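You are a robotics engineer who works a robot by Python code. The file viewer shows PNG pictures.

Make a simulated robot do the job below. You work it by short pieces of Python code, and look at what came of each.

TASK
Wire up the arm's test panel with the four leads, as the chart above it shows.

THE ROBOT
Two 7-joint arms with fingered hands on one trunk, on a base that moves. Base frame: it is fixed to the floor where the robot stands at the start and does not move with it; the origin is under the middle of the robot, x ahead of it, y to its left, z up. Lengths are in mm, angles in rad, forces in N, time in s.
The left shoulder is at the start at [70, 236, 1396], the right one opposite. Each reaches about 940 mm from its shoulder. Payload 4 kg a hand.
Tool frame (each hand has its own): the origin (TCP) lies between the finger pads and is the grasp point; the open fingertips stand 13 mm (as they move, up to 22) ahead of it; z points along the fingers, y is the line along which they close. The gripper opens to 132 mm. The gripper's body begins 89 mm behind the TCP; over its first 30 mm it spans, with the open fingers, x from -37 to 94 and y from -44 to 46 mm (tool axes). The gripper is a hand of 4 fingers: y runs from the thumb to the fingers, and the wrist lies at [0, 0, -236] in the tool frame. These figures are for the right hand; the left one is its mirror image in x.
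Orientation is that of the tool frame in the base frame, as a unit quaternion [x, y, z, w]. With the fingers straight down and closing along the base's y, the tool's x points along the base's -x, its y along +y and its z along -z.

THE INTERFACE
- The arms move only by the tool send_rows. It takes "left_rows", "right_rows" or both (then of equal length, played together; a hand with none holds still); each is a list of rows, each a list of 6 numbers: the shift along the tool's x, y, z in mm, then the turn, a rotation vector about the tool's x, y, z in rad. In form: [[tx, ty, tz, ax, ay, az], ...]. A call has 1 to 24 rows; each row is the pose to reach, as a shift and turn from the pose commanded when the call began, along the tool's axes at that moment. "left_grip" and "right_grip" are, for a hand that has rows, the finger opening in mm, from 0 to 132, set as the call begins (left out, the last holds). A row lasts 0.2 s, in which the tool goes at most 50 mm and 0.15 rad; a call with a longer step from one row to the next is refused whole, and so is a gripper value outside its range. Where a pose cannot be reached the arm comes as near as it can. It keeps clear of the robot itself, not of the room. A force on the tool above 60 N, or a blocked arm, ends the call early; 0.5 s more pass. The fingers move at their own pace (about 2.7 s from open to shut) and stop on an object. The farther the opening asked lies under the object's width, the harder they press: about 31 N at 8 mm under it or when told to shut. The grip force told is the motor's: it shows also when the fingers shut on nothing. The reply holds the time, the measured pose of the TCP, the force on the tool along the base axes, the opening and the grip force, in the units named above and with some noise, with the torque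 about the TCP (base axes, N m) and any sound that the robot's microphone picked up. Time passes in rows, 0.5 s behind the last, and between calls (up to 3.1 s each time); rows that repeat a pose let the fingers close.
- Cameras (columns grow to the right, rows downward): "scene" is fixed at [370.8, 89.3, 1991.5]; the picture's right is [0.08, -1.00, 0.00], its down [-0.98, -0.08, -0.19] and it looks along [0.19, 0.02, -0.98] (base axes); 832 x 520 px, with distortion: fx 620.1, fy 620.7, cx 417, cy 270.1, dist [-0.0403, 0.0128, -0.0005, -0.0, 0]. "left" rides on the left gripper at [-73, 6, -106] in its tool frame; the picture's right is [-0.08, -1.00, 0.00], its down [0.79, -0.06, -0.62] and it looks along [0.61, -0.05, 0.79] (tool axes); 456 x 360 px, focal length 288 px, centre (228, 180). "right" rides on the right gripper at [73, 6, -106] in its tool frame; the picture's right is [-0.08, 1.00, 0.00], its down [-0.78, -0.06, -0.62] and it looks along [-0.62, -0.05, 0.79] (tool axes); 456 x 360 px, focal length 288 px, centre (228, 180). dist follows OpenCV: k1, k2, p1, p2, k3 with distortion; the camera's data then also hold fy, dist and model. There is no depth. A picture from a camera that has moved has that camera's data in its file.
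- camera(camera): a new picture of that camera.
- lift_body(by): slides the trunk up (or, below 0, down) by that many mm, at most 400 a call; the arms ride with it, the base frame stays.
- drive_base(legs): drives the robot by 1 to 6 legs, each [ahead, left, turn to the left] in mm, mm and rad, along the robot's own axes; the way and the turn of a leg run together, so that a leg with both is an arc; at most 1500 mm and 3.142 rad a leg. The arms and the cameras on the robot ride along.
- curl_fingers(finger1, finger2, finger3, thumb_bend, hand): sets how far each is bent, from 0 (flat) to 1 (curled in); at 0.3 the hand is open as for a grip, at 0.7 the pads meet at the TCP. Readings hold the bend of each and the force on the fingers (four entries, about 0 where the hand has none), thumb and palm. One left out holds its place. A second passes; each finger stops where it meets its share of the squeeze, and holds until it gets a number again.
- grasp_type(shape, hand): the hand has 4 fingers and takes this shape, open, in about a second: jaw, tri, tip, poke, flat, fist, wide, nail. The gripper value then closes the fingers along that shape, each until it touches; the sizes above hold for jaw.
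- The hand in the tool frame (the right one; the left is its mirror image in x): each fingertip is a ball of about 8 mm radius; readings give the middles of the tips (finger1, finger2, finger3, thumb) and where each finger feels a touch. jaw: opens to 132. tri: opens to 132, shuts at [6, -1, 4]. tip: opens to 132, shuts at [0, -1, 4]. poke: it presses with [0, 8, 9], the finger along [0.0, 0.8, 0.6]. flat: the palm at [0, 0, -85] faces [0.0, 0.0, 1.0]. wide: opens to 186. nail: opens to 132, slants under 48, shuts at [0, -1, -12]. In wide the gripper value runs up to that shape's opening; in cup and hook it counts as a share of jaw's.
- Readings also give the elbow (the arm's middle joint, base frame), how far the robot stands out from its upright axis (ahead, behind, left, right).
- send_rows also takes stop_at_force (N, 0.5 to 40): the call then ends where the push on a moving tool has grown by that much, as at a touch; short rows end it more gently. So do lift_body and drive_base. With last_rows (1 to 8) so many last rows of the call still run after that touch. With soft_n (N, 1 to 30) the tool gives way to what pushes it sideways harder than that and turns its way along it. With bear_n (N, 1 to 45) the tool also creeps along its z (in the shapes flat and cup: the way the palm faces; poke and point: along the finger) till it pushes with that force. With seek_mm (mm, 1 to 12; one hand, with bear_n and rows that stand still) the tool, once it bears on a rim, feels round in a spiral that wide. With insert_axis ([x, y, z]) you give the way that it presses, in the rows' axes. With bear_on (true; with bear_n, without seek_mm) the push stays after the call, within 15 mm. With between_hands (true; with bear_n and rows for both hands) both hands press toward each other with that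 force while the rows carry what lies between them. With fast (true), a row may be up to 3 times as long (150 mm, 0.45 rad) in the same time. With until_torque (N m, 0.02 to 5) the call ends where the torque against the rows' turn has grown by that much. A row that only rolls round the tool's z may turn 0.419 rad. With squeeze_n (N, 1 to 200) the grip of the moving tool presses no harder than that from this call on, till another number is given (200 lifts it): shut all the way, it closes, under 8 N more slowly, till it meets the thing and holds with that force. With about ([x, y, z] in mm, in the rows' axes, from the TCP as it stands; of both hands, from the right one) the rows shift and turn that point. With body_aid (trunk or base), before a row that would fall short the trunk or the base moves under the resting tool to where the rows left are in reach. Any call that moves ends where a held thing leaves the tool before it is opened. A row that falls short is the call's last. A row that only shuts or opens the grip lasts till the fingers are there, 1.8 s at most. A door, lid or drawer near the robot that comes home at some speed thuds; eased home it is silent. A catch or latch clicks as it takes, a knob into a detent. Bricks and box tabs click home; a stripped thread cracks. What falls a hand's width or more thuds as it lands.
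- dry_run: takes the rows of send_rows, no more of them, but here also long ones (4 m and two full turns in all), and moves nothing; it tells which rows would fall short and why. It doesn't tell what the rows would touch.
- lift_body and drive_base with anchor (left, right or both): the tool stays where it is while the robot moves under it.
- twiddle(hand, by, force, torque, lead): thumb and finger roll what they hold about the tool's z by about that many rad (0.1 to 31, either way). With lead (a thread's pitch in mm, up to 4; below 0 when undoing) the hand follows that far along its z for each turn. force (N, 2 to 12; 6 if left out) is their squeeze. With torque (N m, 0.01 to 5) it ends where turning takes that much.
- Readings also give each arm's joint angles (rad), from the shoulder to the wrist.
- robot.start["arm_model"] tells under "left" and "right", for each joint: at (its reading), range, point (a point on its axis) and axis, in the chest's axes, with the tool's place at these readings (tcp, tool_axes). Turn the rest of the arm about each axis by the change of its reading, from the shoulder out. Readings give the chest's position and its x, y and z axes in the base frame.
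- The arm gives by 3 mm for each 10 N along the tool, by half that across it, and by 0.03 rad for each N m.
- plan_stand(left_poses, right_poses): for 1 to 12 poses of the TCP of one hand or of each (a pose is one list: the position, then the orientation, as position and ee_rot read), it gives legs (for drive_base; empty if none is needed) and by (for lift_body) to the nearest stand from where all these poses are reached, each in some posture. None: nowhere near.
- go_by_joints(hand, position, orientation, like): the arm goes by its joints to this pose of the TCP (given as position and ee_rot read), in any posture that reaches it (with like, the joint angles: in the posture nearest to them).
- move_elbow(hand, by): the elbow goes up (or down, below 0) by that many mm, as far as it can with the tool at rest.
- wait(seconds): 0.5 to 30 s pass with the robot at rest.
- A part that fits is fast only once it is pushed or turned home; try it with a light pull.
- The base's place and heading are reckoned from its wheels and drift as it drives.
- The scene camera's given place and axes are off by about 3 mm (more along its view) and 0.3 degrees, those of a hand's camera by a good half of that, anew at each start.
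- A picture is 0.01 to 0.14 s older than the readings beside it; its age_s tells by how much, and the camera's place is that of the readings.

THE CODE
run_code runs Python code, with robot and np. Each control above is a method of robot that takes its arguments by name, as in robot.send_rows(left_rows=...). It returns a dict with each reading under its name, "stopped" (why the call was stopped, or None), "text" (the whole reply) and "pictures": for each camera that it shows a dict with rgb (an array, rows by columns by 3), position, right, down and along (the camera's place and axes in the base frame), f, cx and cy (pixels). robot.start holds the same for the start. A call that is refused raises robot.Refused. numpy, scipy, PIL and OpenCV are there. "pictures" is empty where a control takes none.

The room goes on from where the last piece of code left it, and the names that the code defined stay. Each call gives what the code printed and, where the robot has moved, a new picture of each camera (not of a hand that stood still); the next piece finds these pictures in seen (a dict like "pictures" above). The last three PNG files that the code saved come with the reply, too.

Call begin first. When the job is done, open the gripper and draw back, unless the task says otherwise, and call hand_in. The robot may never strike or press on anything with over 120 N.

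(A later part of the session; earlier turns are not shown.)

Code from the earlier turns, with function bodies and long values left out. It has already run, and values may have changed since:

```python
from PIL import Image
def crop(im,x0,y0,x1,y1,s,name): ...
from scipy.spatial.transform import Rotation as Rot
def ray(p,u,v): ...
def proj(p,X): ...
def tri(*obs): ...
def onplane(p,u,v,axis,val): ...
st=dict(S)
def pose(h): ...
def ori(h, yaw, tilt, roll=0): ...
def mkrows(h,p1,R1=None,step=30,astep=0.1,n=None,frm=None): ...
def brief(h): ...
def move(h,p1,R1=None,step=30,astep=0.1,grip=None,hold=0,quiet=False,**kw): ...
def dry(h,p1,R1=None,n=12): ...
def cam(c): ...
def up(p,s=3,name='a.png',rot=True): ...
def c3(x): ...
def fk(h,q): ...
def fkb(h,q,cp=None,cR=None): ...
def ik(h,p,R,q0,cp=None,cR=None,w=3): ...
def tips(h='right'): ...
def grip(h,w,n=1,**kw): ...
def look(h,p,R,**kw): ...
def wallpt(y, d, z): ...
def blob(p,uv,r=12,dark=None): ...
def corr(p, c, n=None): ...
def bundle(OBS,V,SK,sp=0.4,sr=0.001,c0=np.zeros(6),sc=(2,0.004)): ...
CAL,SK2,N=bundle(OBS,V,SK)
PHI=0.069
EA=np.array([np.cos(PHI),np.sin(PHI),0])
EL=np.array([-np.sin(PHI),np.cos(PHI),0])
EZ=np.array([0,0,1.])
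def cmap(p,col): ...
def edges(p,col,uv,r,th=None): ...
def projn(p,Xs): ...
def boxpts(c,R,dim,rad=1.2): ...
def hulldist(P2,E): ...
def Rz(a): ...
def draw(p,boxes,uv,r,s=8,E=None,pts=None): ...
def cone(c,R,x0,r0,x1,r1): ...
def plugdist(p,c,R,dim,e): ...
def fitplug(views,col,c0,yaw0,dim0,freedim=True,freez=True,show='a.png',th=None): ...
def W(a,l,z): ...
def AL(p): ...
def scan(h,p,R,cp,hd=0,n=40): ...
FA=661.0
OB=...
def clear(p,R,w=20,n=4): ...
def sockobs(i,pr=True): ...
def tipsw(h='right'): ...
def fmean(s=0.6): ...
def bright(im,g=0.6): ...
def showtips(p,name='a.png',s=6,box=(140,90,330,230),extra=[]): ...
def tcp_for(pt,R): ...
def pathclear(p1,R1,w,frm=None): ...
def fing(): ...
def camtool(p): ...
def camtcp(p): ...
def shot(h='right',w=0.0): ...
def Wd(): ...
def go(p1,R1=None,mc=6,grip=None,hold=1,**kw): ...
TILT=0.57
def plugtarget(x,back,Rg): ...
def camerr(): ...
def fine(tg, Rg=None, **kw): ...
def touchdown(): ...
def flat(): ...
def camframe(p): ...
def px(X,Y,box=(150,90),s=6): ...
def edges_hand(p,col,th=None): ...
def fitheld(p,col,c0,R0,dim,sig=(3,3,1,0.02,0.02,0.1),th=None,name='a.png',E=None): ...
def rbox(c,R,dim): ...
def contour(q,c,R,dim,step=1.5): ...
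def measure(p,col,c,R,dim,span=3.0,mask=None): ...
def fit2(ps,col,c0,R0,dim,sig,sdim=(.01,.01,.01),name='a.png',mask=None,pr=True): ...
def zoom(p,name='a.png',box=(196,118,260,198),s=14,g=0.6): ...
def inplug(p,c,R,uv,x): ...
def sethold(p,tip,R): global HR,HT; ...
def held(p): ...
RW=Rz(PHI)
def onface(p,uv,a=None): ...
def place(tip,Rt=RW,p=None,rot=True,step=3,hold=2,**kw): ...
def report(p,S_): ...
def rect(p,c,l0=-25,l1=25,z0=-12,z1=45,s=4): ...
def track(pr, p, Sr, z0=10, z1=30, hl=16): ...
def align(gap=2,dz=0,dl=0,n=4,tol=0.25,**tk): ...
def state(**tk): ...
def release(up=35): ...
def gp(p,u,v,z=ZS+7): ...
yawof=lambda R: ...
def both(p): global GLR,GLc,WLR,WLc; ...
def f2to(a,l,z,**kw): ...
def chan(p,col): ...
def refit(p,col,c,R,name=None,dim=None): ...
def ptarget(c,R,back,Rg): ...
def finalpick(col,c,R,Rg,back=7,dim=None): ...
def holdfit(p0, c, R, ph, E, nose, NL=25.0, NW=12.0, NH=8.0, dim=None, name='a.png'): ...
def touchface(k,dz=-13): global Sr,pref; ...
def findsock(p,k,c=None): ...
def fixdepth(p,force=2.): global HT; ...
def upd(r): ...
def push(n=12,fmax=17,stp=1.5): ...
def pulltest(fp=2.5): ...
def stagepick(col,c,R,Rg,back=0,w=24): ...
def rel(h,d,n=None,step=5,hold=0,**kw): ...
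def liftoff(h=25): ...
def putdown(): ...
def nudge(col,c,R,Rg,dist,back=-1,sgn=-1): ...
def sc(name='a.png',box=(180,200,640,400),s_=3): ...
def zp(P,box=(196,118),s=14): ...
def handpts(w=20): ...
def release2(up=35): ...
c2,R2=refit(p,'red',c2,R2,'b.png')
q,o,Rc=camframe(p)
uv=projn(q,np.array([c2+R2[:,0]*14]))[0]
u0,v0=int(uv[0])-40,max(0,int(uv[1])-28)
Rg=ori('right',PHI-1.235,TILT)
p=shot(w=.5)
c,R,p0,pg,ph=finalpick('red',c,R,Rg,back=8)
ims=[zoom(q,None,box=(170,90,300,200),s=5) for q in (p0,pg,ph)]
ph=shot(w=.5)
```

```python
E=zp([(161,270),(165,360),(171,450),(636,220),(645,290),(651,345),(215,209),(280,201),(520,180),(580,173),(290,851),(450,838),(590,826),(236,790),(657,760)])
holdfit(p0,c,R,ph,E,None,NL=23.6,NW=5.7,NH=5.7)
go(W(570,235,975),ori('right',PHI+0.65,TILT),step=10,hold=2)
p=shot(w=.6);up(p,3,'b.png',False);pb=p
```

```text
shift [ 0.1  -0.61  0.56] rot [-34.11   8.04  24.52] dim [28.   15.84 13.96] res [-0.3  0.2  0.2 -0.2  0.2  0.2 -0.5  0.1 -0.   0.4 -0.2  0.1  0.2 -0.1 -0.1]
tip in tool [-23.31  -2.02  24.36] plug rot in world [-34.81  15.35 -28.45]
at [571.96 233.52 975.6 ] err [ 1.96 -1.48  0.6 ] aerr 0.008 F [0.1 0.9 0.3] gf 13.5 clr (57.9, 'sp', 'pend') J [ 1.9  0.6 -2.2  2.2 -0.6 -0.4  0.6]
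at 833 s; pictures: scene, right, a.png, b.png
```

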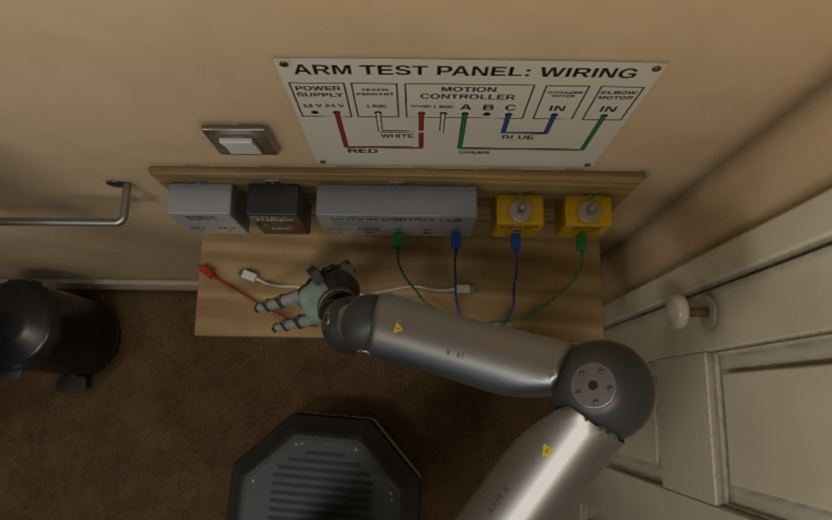

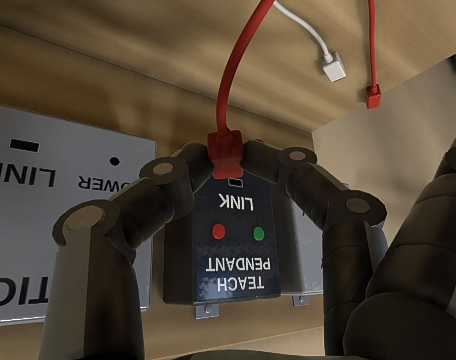

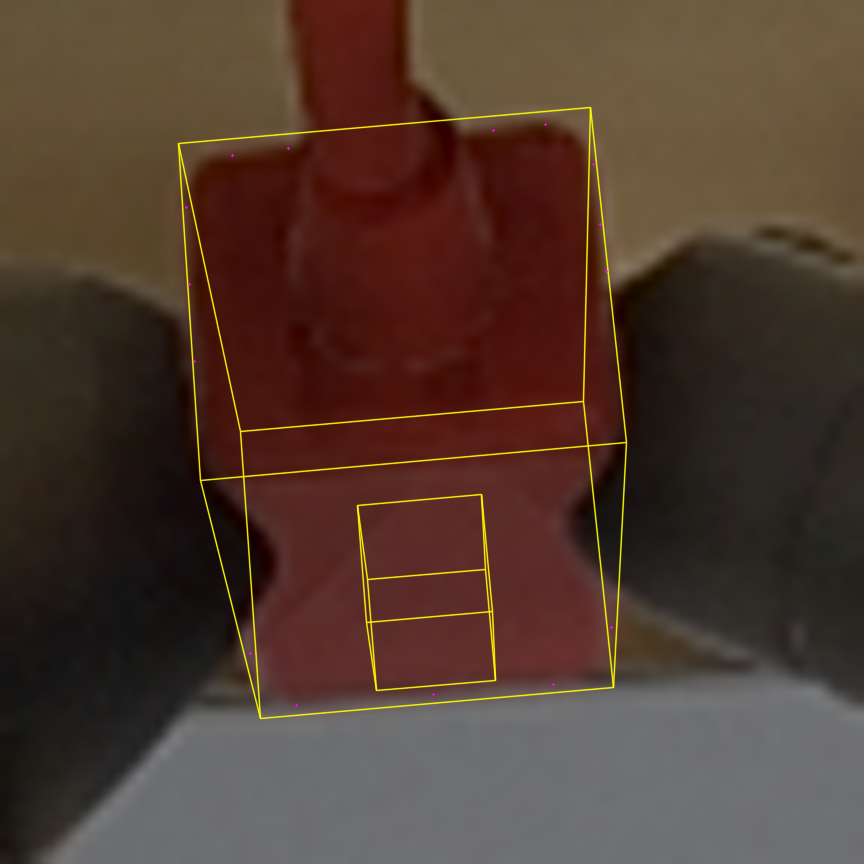

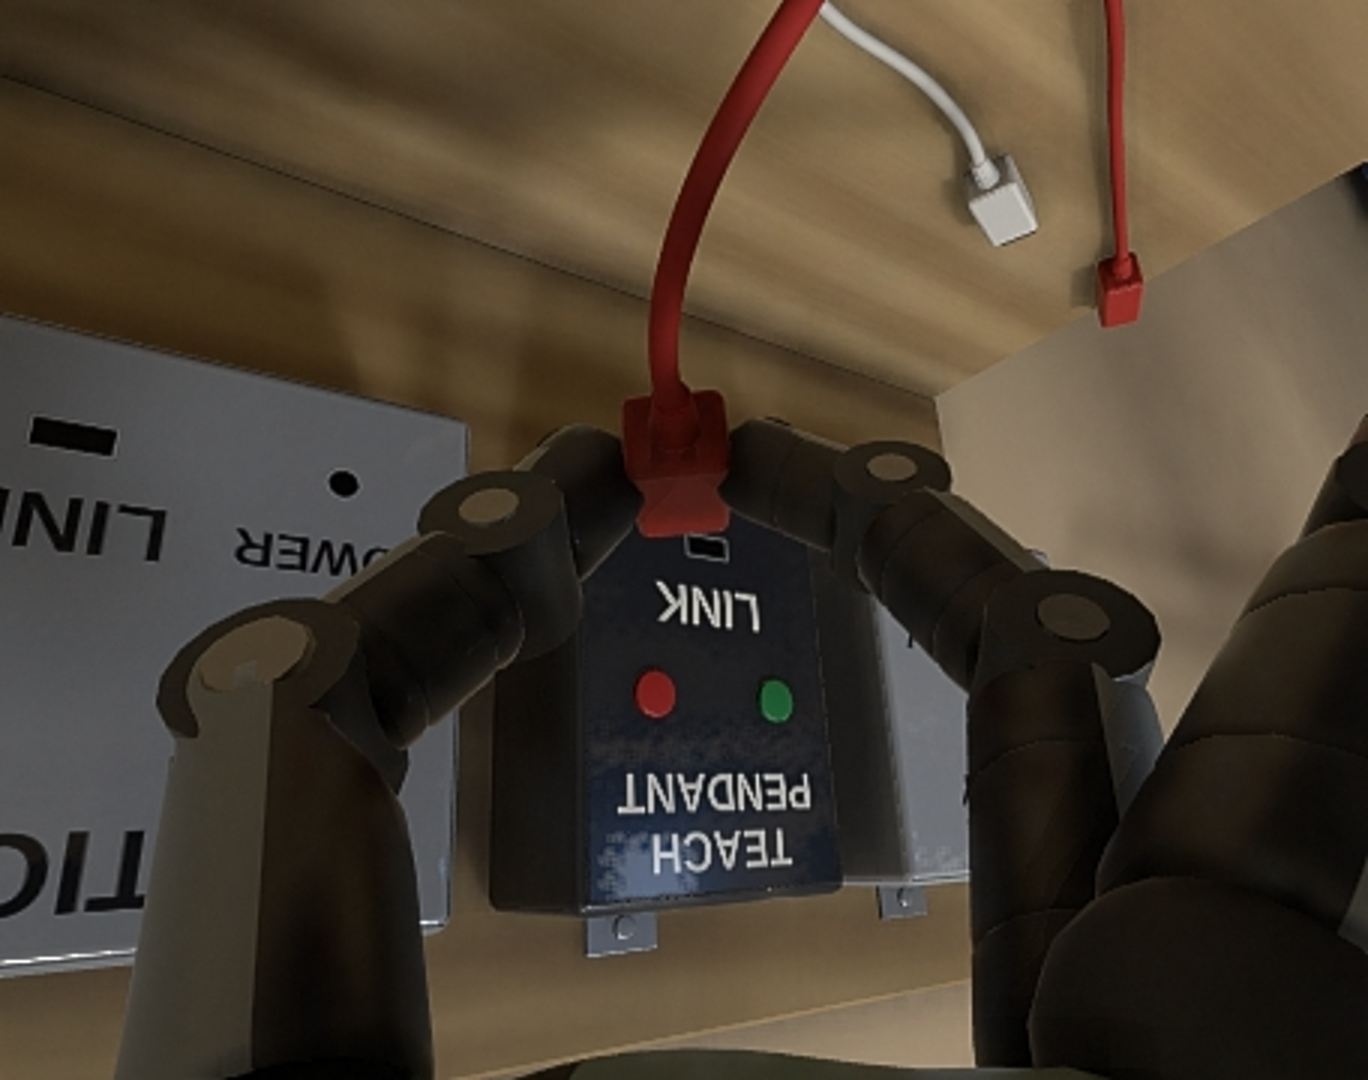

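```python
q=corr(pb,CAL)
def onface(p,u,v,a=FA):
    q=corr(p,CAL);x0=onplane(q,u,v,2,900.);o=np.array(q['position']);d=x0-o
    if d@EA<0:d=-d
    return o+d*(a-o@EA)/(d@EA)
for uv in [(656,692),(777,702),(656,668),(656,716),(707,548)]:print(AL(onface(pb,c3(uv[0]),c3(uv[1]))))
print('RL',AL(gp(pb,c3(1120),c3(290))))
go(W(580,170,975),ori('right',PHI+0.0,TILT),step=8,hold=2)
s=sc(box=(120,200,580,400))
```

```text
[661.   285.41 988.29]
[661.   325.95 989.11]
[661.   285.7  981.98]
[661.   285.12 994.46]
[661.   304.7  945.91]
RL [611.65 480.27 826.6 ]
at [579.43 171.96 974.7 ] err [-0.57  1.96 -0.3 ] aerr 0.006 F [ 0.7 -0.1  0.4] gf 13.8 clr (51.3, 'thk', 'p_A') J [ 1.9  0.5 -2.2  2.2 -1.1 -0.5  1.6]
at 835 s; pictures: scene, right, a.png
```

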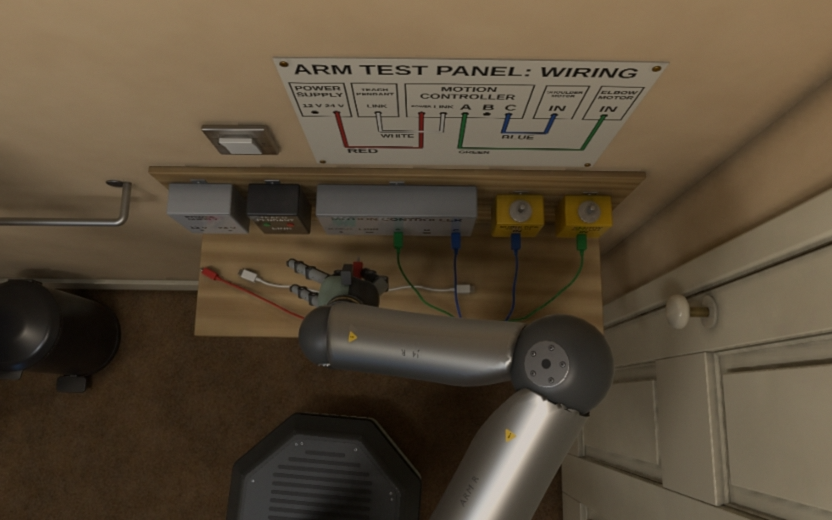

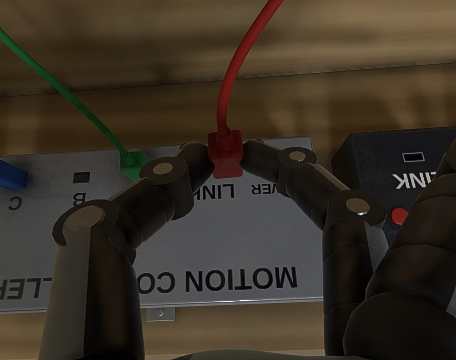

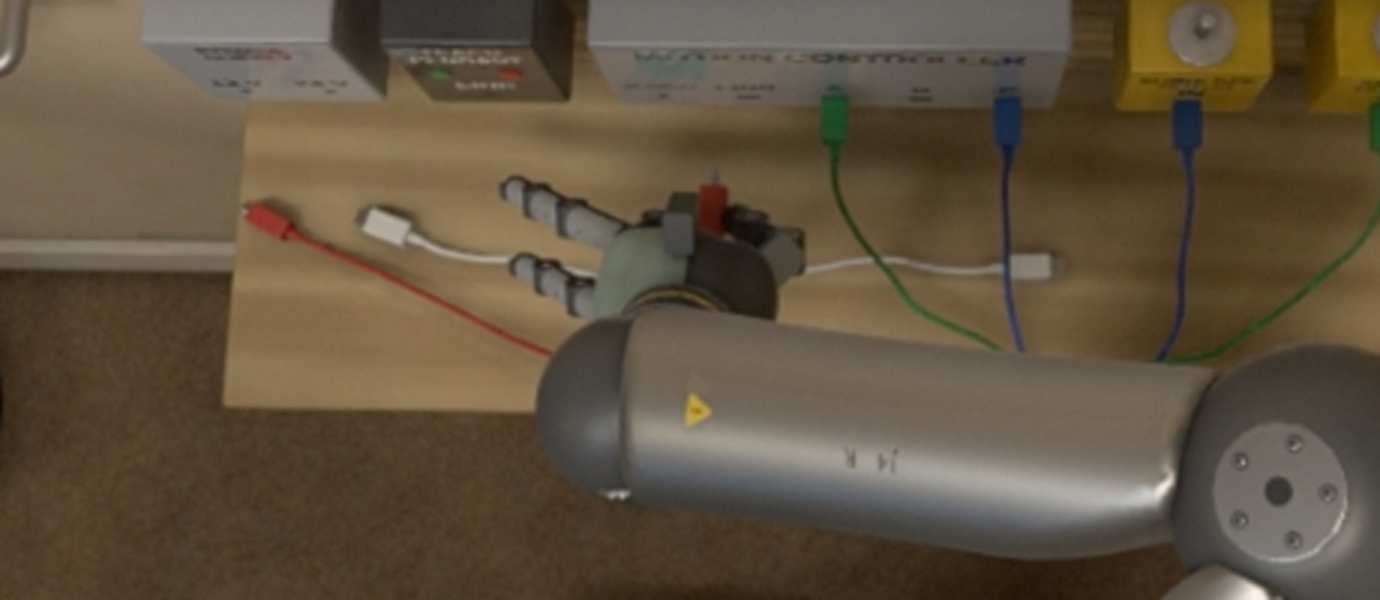

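```python
go(W(582,148,980),ori('right',PHI+0.0,TILT),step=6,hold=1)
s=sc('b.png',box=(120,200,580,400))
OB['pend']=([660.,259,922],[720,348,1058]);OB['btn1']=([657,278,981],[661,293,996]);OB['btn2']=([657,319,981],[661,333,996])
go(W(600,200,950),ori('right',PHI+0.03,TILT),step=6,hold=1)
RT=RW@Rot.from_rotvec([-0.15,0,0]).as_matrix()
p=shot(w=.5);Sx=findsock(p,'POWER');report(p,Sx)
place(Sx-8*EA-13*EZ,Rt=RT,p=p,step=4)
pref=shot(w=.6);Sr=findsock(pref,'POWER');report(pref,Sr);zoom(pref,'c.png',box=(190,120,270,230),s=8)
t,Rh=pref['tcp'];print(clear(t+17.6*EA+13*EZ,Rh,14,6))
s=sc(box=(120,200,580,400))
```

```text
at [582.29 146.6  980.9 ] err [ 0.29 -1.4   0.9 ] aerr 0.007 F [1.  0.8 0.3] gf 13.3 clr (40.4, 'th', 'p_A') J [ 2.   0.6 -2.2  2.2 -1.  -0.5  1.5]
at [599.59 199.64 949.7 ] err [-0.41 -0.36 -0.3 ] aerr 0.003 F [-0.6  0.4  0.4] gf 13.0 clr (39.2, 'thk', 'p_A') J [ 1.9  0.4 -2.2  2.1 -1.  -0.5  1.5]
POWER [661.   203.59 947.14] size 6.5 6.25 area 29.765625
tip-socket (a,l,z) [-27.82  -4.23  -4.24] rot mrad [-35.07  15.12   3.7 ] F [-0.3, 0.7, 0.1]
POWER [661.   204.53 945.34] size 6.375 6.375 area 30.609375
tip-socket (a,l,z) [ -7.62   0.19 -12.71] rot mrad [-145.27   -3.19   -1.05] F [0.2, -0.1, 0.0]
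[(3.8, 'sp', 'pend'), (7.9, 'spk', 'pend'), (8.1, 'spk', 'btn1'), (10.2, 'th', 'ctrl'), (10.3, 'spk', 'btn1'), (11.0, 'f2', 'ctrl')]
at 842 s; pictures: scene, right, b.png, c.png, a.png
```

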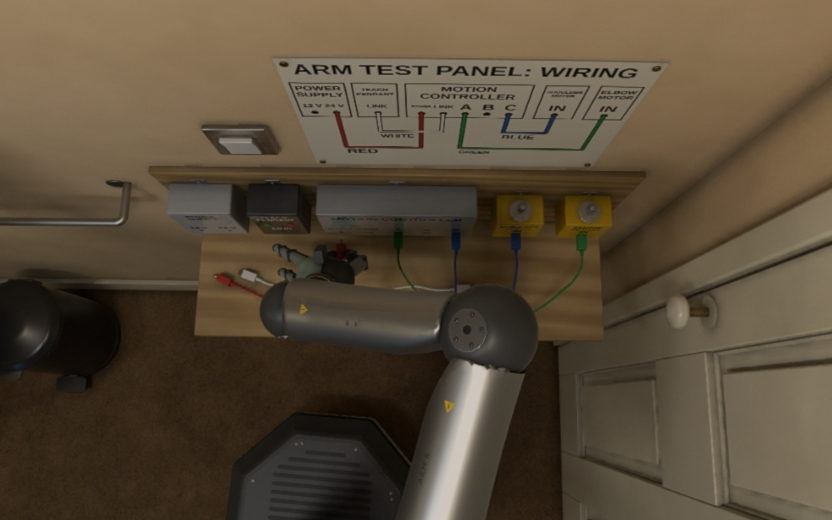

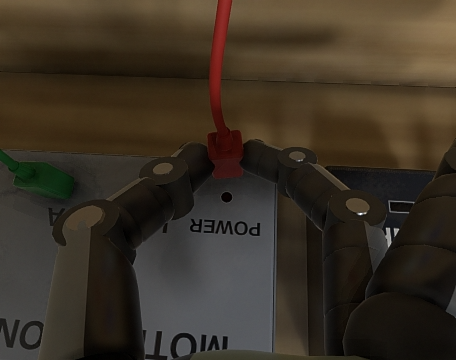

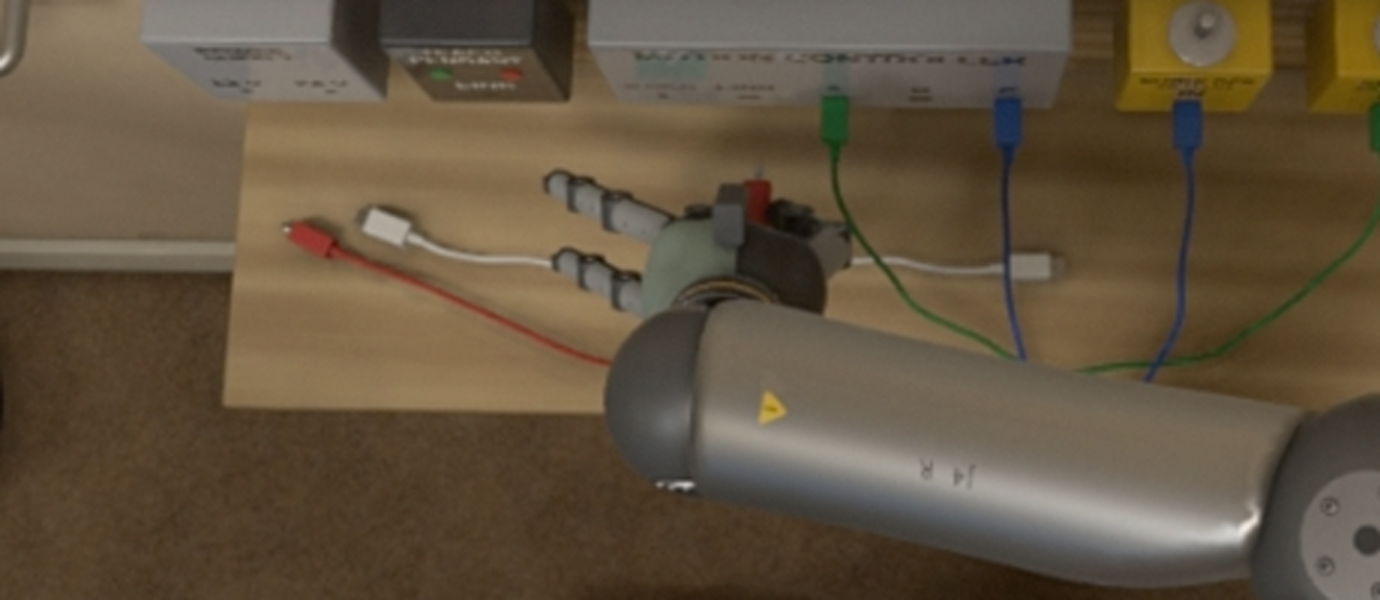

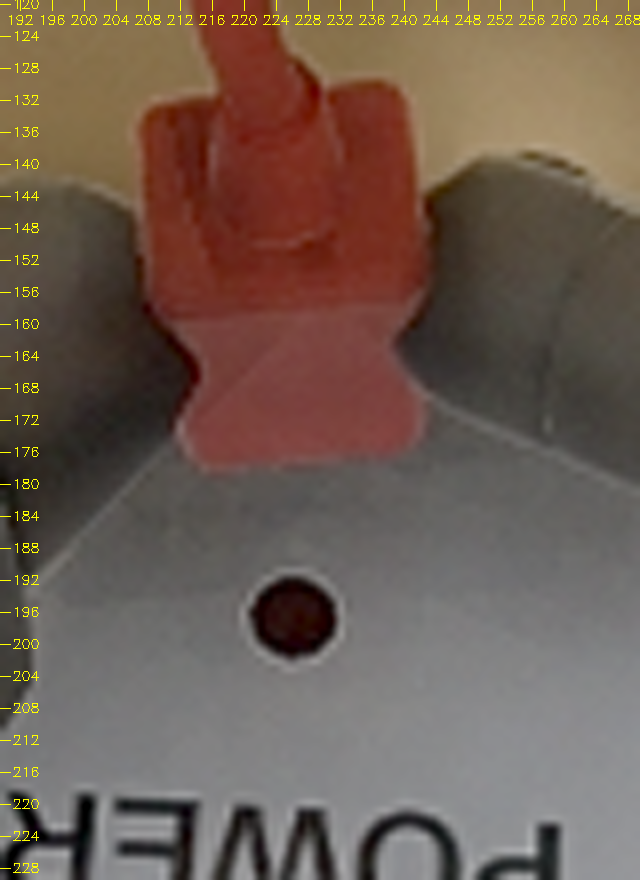

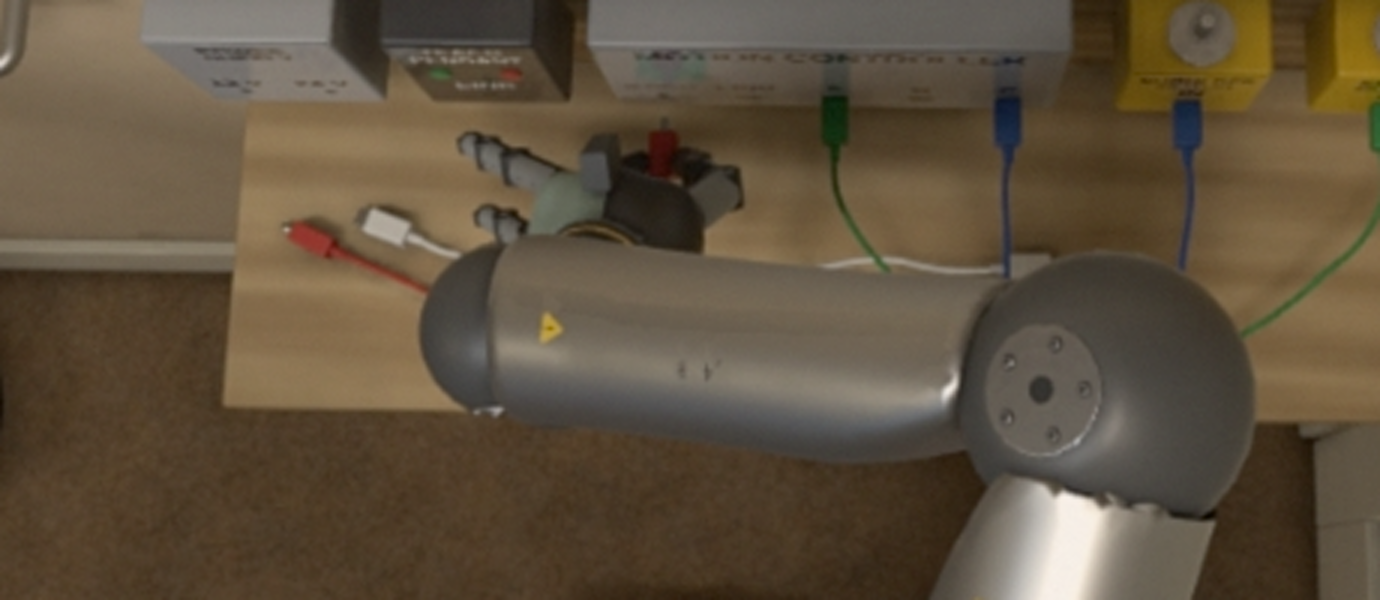

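```python
def touch2(k):
    global pref,Sr
    rel('right',11*EA,step=0.5,stop_at_force=2);f=fmean()
    for i in range(4):
        p=shot();report(p,Sr)
        if f@EA<-1.5:break
        rel('right',0.7*EA,n=1);f=fmean()
    pref=p;Sr=findsock(p,k);report(p,Sr)
touch2('POWER')
fixdepth(pref);rel('right',-4*EA,step=2)
rel('right',[0,0,Sr[2]-held(pref)[0][2]],step=3,hold=1)
TK=dict(z0=9,z1=24,hl=16)
p,S_=align(dz=0,tol=0.4,**TK);zoom(p,'a.png',box=(190,120,270,230),s=8)
rel('right',6*EA,step=0.5,stop_at_force=4);p=state(**TK);zoom(p,'b.png',box=(190,120,270,230),s=8);fing()
```

```text
>> stopped in row 22 (right hand): the force on the tool changed by as much as was asked; the commanded pose now lies on the row's line, as far along as the tool got
tip-socket (a,l,z) [  1.16  -1.61 -12.95] rot mrad [-145.38   -3.03    0.37] F [-1.8, 0.3, -0.2]
POWER [661.   203.12 945.15] size 6.625 6.375 area 32.015625
tip-socket (a,l,z) [  1.16  -0.2  -12.76] rot mrad [-145.38   -3.03    0.37] F [-1.8, 0.3, -0.2]
depth corr [-1.16  0.06  0.38]
0.95 tip-socket (a,l,z) [-3.7   0.01  0.2 ] rot mrad [-145.62   -4.55   -0.65] F [-0.4, 0.3, 0.4]
0.93 tip-socket (a,l,z) [-1.71 -0.22 -0.62] rot mrad [-145.37   -4.22   -1.43] F [0.0, 0.1, 0.4]
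0.93 tip-socket (a,l,z) [-2.29  0.07  0.34] rot mrad [-146.77   -3.9     1.68] F [-0.7, -1.5, -0.8]
0.84 tip-socket (a,l,z) [3.55 0.75 0.39] rot mrad [-143.77   -2.86    1.2 ] F [-1.4, 1.0, 0.2]
w 104.8 gf 11.9 ff [0.0, 12.2, 0.1, 0.0, 11.6, 0.1] touch [None, [0.4, 4.7, 3.8], None, [-0.5, -11.3, 3.3]] tips [-0.6, 9.3, 4.0] [0.3, -13.9, 3.3] F [-1.4, 1.0, 0.2] p [632.95 206.55 952.4 ]
at 857 s; pictures: scene, right, a.png, b.png
```

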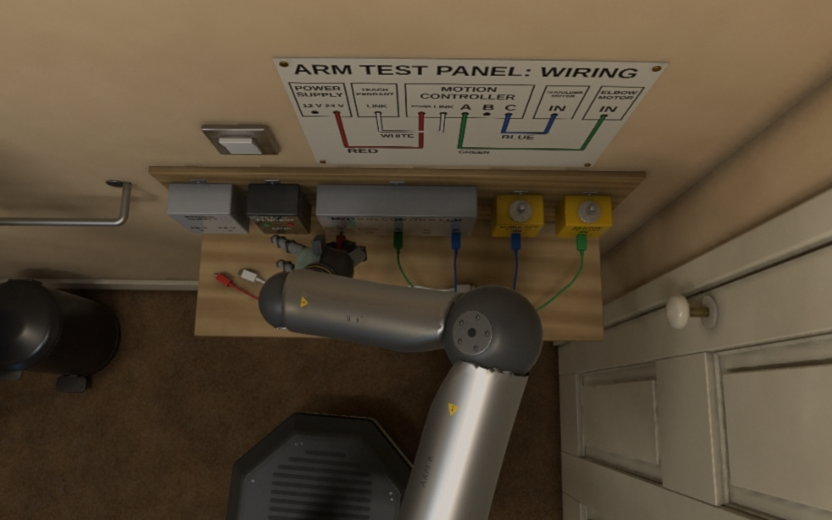

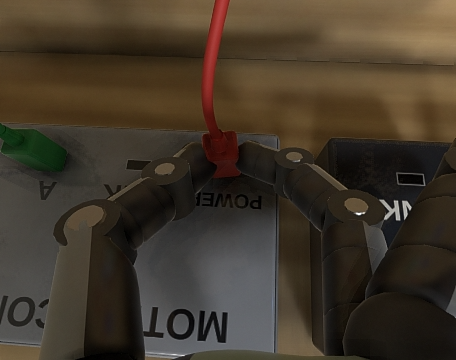

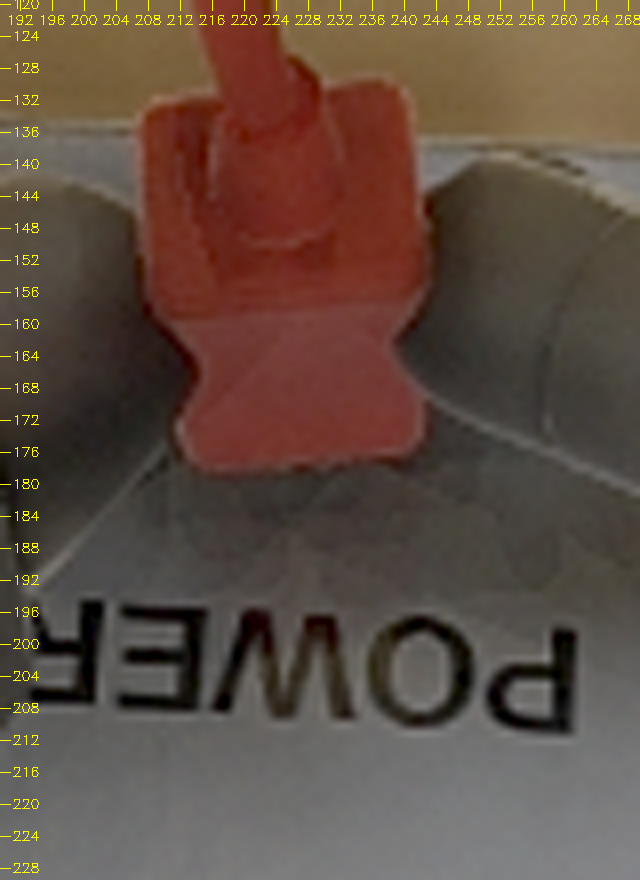

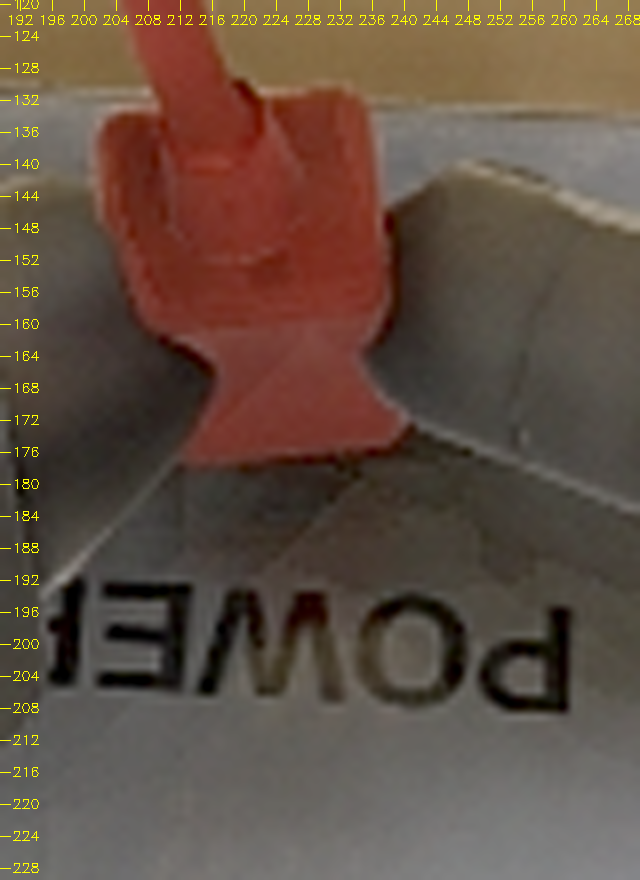

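```python
print(fmean(1.0));fing();ph2=shot();zoom(ph2,'b.png',box=(192,118,256,198));S_,m=track(pref,ph2,Sr,**TK);print(m)
q,o,Rc=camframe(ph2);print('socket px',projn(q,np.array([S_])),'old tip px',projn(q,np.array([held(ph2)[0]])))
s=sc(box=(300,210,400,290),s_=10)
```

```text
[-1.5  0.7 -1. ]
w 104.8 gf 12.2 ff [0.1, 12.2, 0.0, 0.0, 11.4, 0.1] touch [None, [-0.5, 4.9, 3.8], None, [0.0, -10.2, 3.1]] tips [-0.6, 9.3, 4.0] [0.3, -14.6, 3.2] F [-1.5, 0.7, -1.0] p [633.05 206.55 952.3 ]
0.83
socket px [[225.97 169.14]] old tip px [[227.46 171.92]]
at 861 s; pictures: scene, b.png, a.png
```

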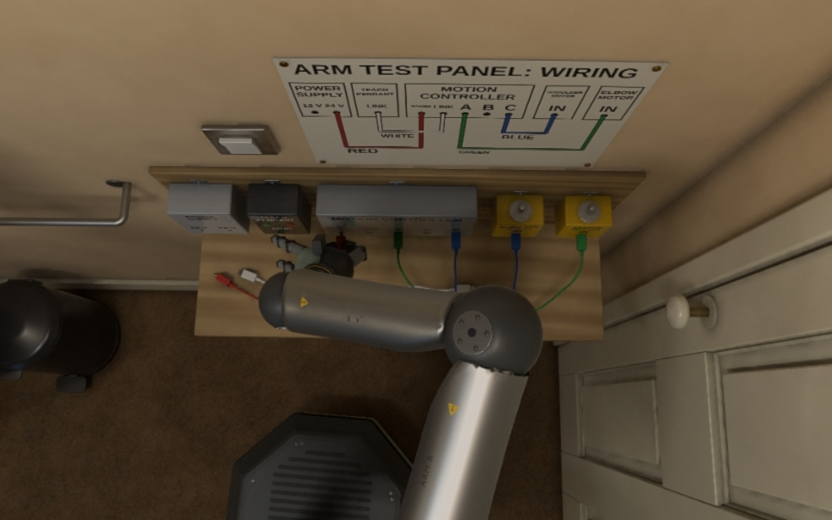

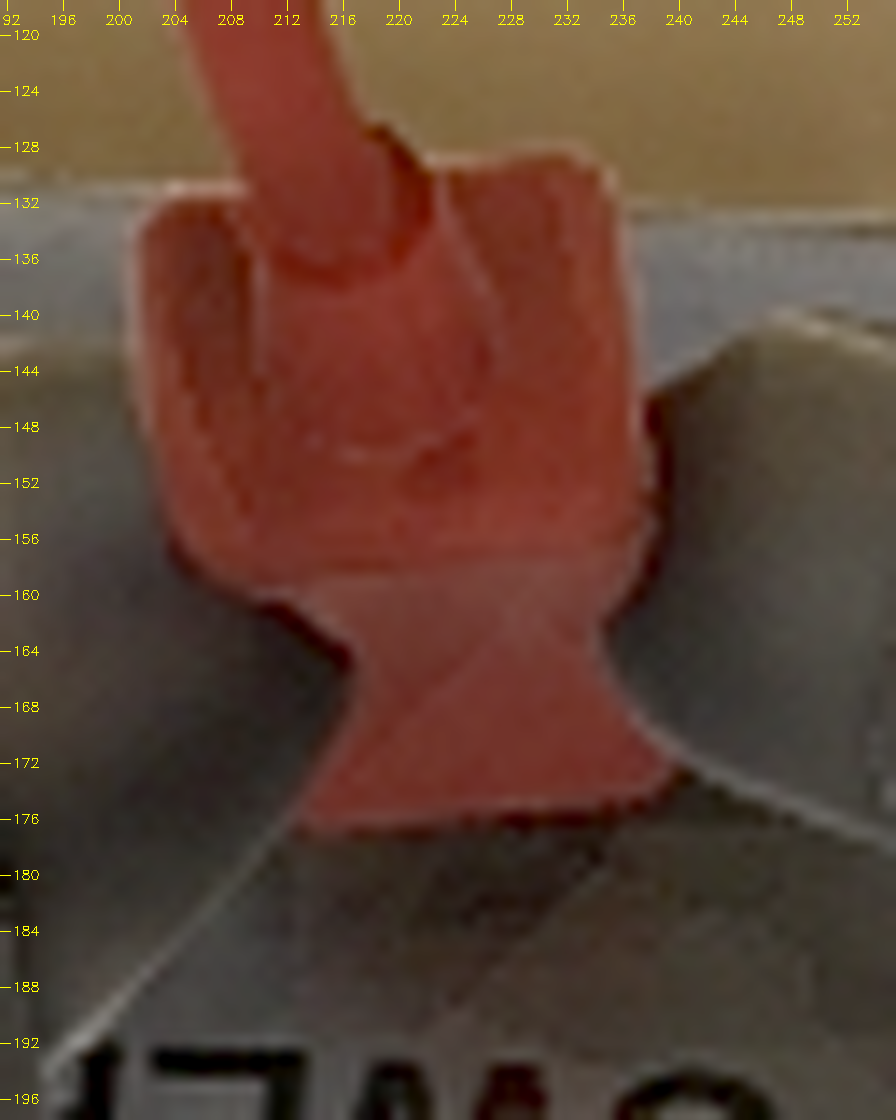

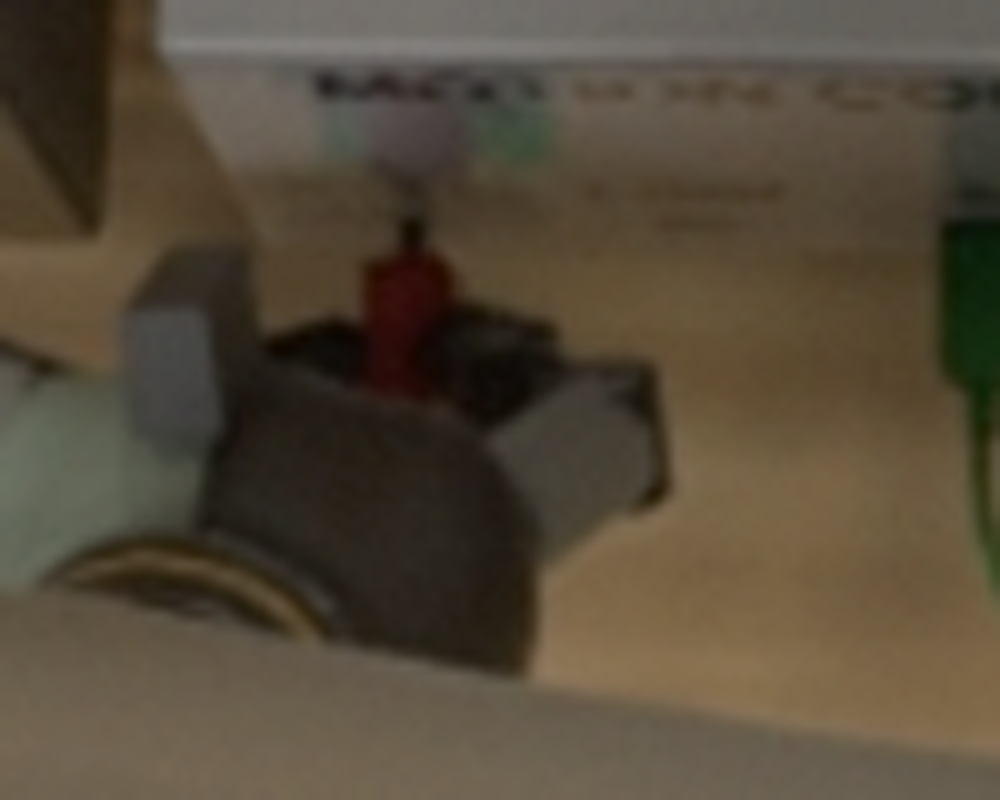

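```python
ims=[]
for d in ([1.5,0.8],[1.5,0]):
    rel('right',d[0]*EA+d[1]*EL,n=2);p=state(**TK);fing();ims.append(zoom(p,None,box=(190,120,270,220),s=8))
Image.fromarray(np.hstack(ims)).save('b.png');s=sc(box=(300,210,400,290),s_=8)
```

```text
0.79 tip-socket (a,l,z) [5.38 0.76 0.6 ] rot mrad [-145.28   -3.7    -0.04] F [-0.5, 1.9, -0.1]
w 104.8 gf 12.2 ff [0.0, 12.4, 0.0, 0.0, 11.4, 0.0] touch [None, [-0.7, 4.9, 4.0], None, [-0.6, -11.4, 2.9]] tips [-0.6, 9.3, 4.0] [0.3, -14.6, 3.2] F [-0.5, 1.9, -0.1] p [633.65 206.5  953.5 ]
0.77 tip-socket (a,l,z) [6.52 0.86 0.78] rot mrad [-144.81   -4.4    -2.01] F [-1.5, 0.4, -0.6]
w 104.8 gf 11.9 ff [0.1, 12.6, 0.0, 0.0, 11.6, 0.0] touch [None, [0.7, 4.8, 3.7], None, [0.4, -11.7, 3.2]] tips [-0.6, 9.3, 4.0] [0.2, -15.7, 3.1] F [-1.5, 0.4, -0.6] p [635.41 205.88 952.9 ]
at 868 s; pictures: scene, b.png, a.png
```

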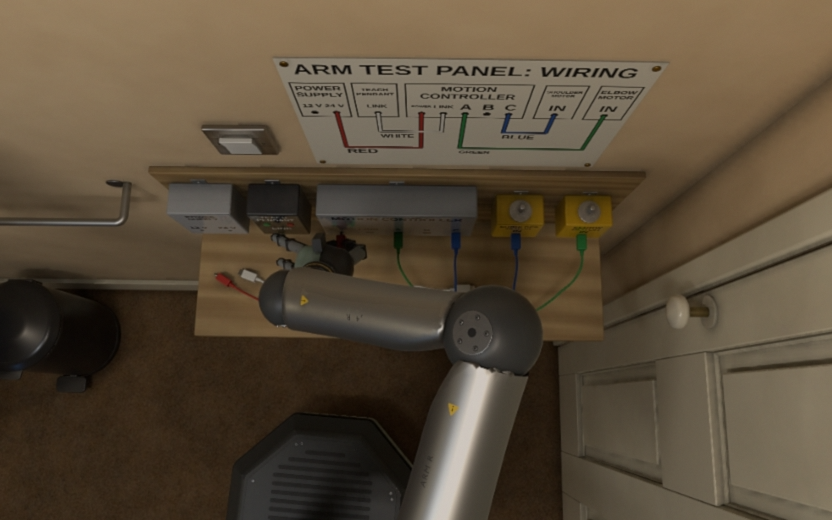

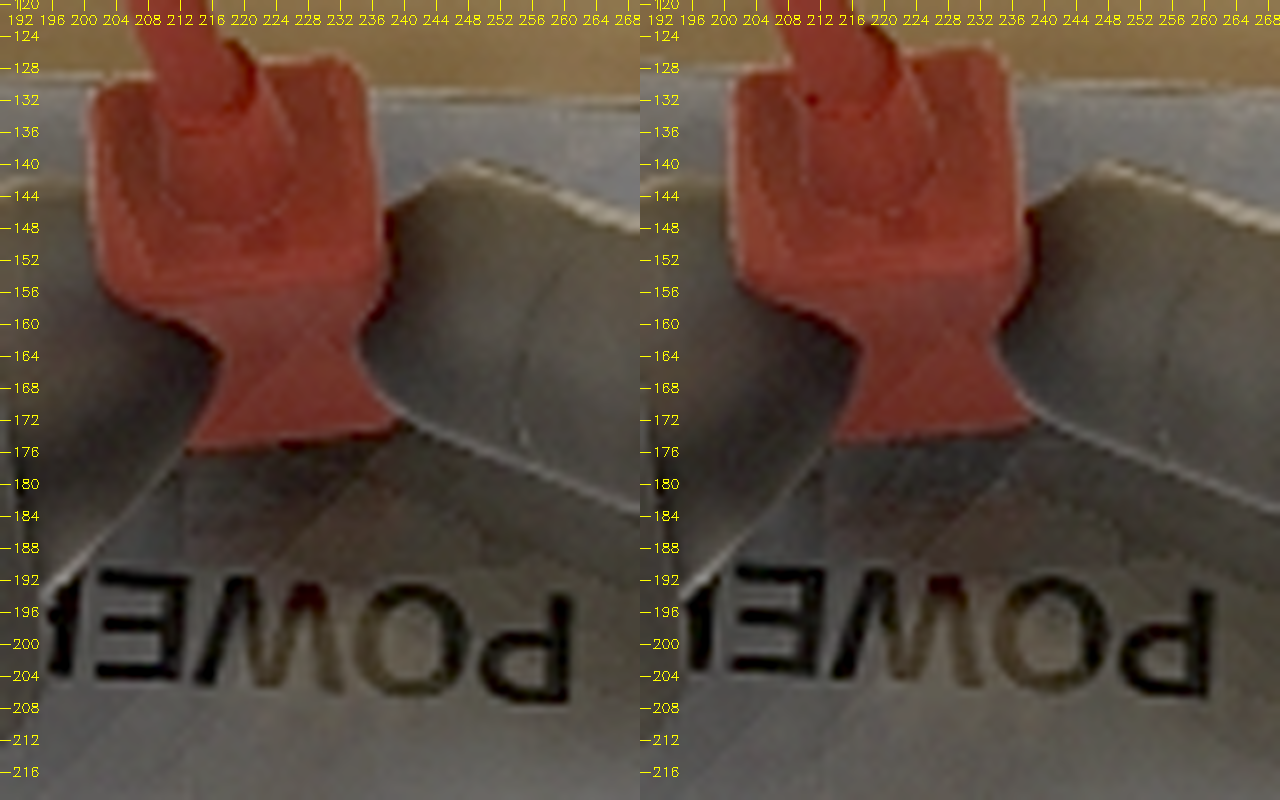

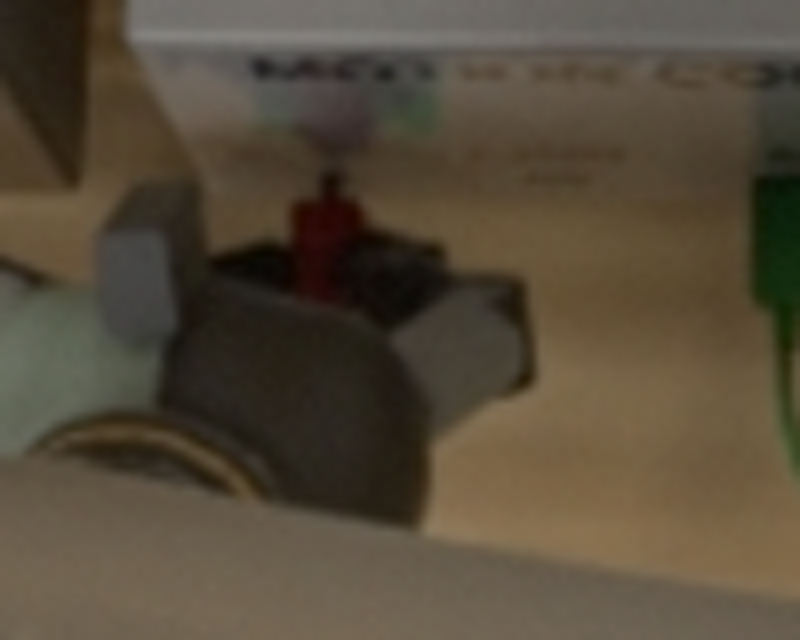

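```python
ims=[]
for d in ([-1.5,0],[-1.5,0],[-2,0]):
    rel('right',d[0]*EA+d[1]*EL,n=2);p=state(**TK);fing();print(st['right_wrist_torque'] if 'right_wrist_torque' in st else '');ims.append(zoom(p,None,box=(190,120,270,220),s=7))
Image.fromarray(np.hstack(ims)).save('b.png');s=sc(box=(300,210,400,290),s_=8)
```

```text
0.77 tip-socket (a,l,z) [5.29 0.94 1.06] rot mrad [-144.71   -3.83    0.02] F [-1.1, 0.5, -0.5]
w 104.8 gf 11.3 ff [0.1, 12.4, 0.0, 0.0, 11.5, 0.1] touch [None, [-0.5, 5.4, 4.0], None, [0.4, -11.3, 3.4]] tips [-0.6, 9.3, 4.0] [0.2, -15.7, 3.1] F [-1.1, 0.5, -0.5] p [634.51 207.45 953.3 ]

0.82 tip-socket (a,l,z) [4.92 0.95 0.12] rot mrad [-146.02   -4.06   -0.45] F [-0.3, 0.3, -0.3]
w 104.8 gf 12.2 ff [0.0, 12.3, 0.0, 0.0, 11.6, 0.1] touch [None, [0.0, 4.6, 4.3], None, [0.1, -10.4, 2.5]] tips [-0.6, 9.3, 4.0] [0.2, -15.7, 3.1] F [-0.3, 0.3, -0.3] p [632.46 206.69 952.1 ]

0.86 tip-socket (a,l,z) [1.3  0.75 0.67] rot mrad [-145.83   -4.     -1.1 ] F [0.4, 0.1, -1.0]
w 104.8 gf 11.4 ff [0.1, 11.9, 0.1, 0.1, 11.9, 0.0] touch [None, [0.3, 5.0, 4.1], None, [0.4, -10.8, 3.1]] tips [-0.6, 9.3, 4.0] [0.2, -15.7, 3.1] F [0.4, 0.1, -1.0] p [630.15 206.65 952.3 ]
at 875 s; pictures: scene, right, b.png, a.png
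```

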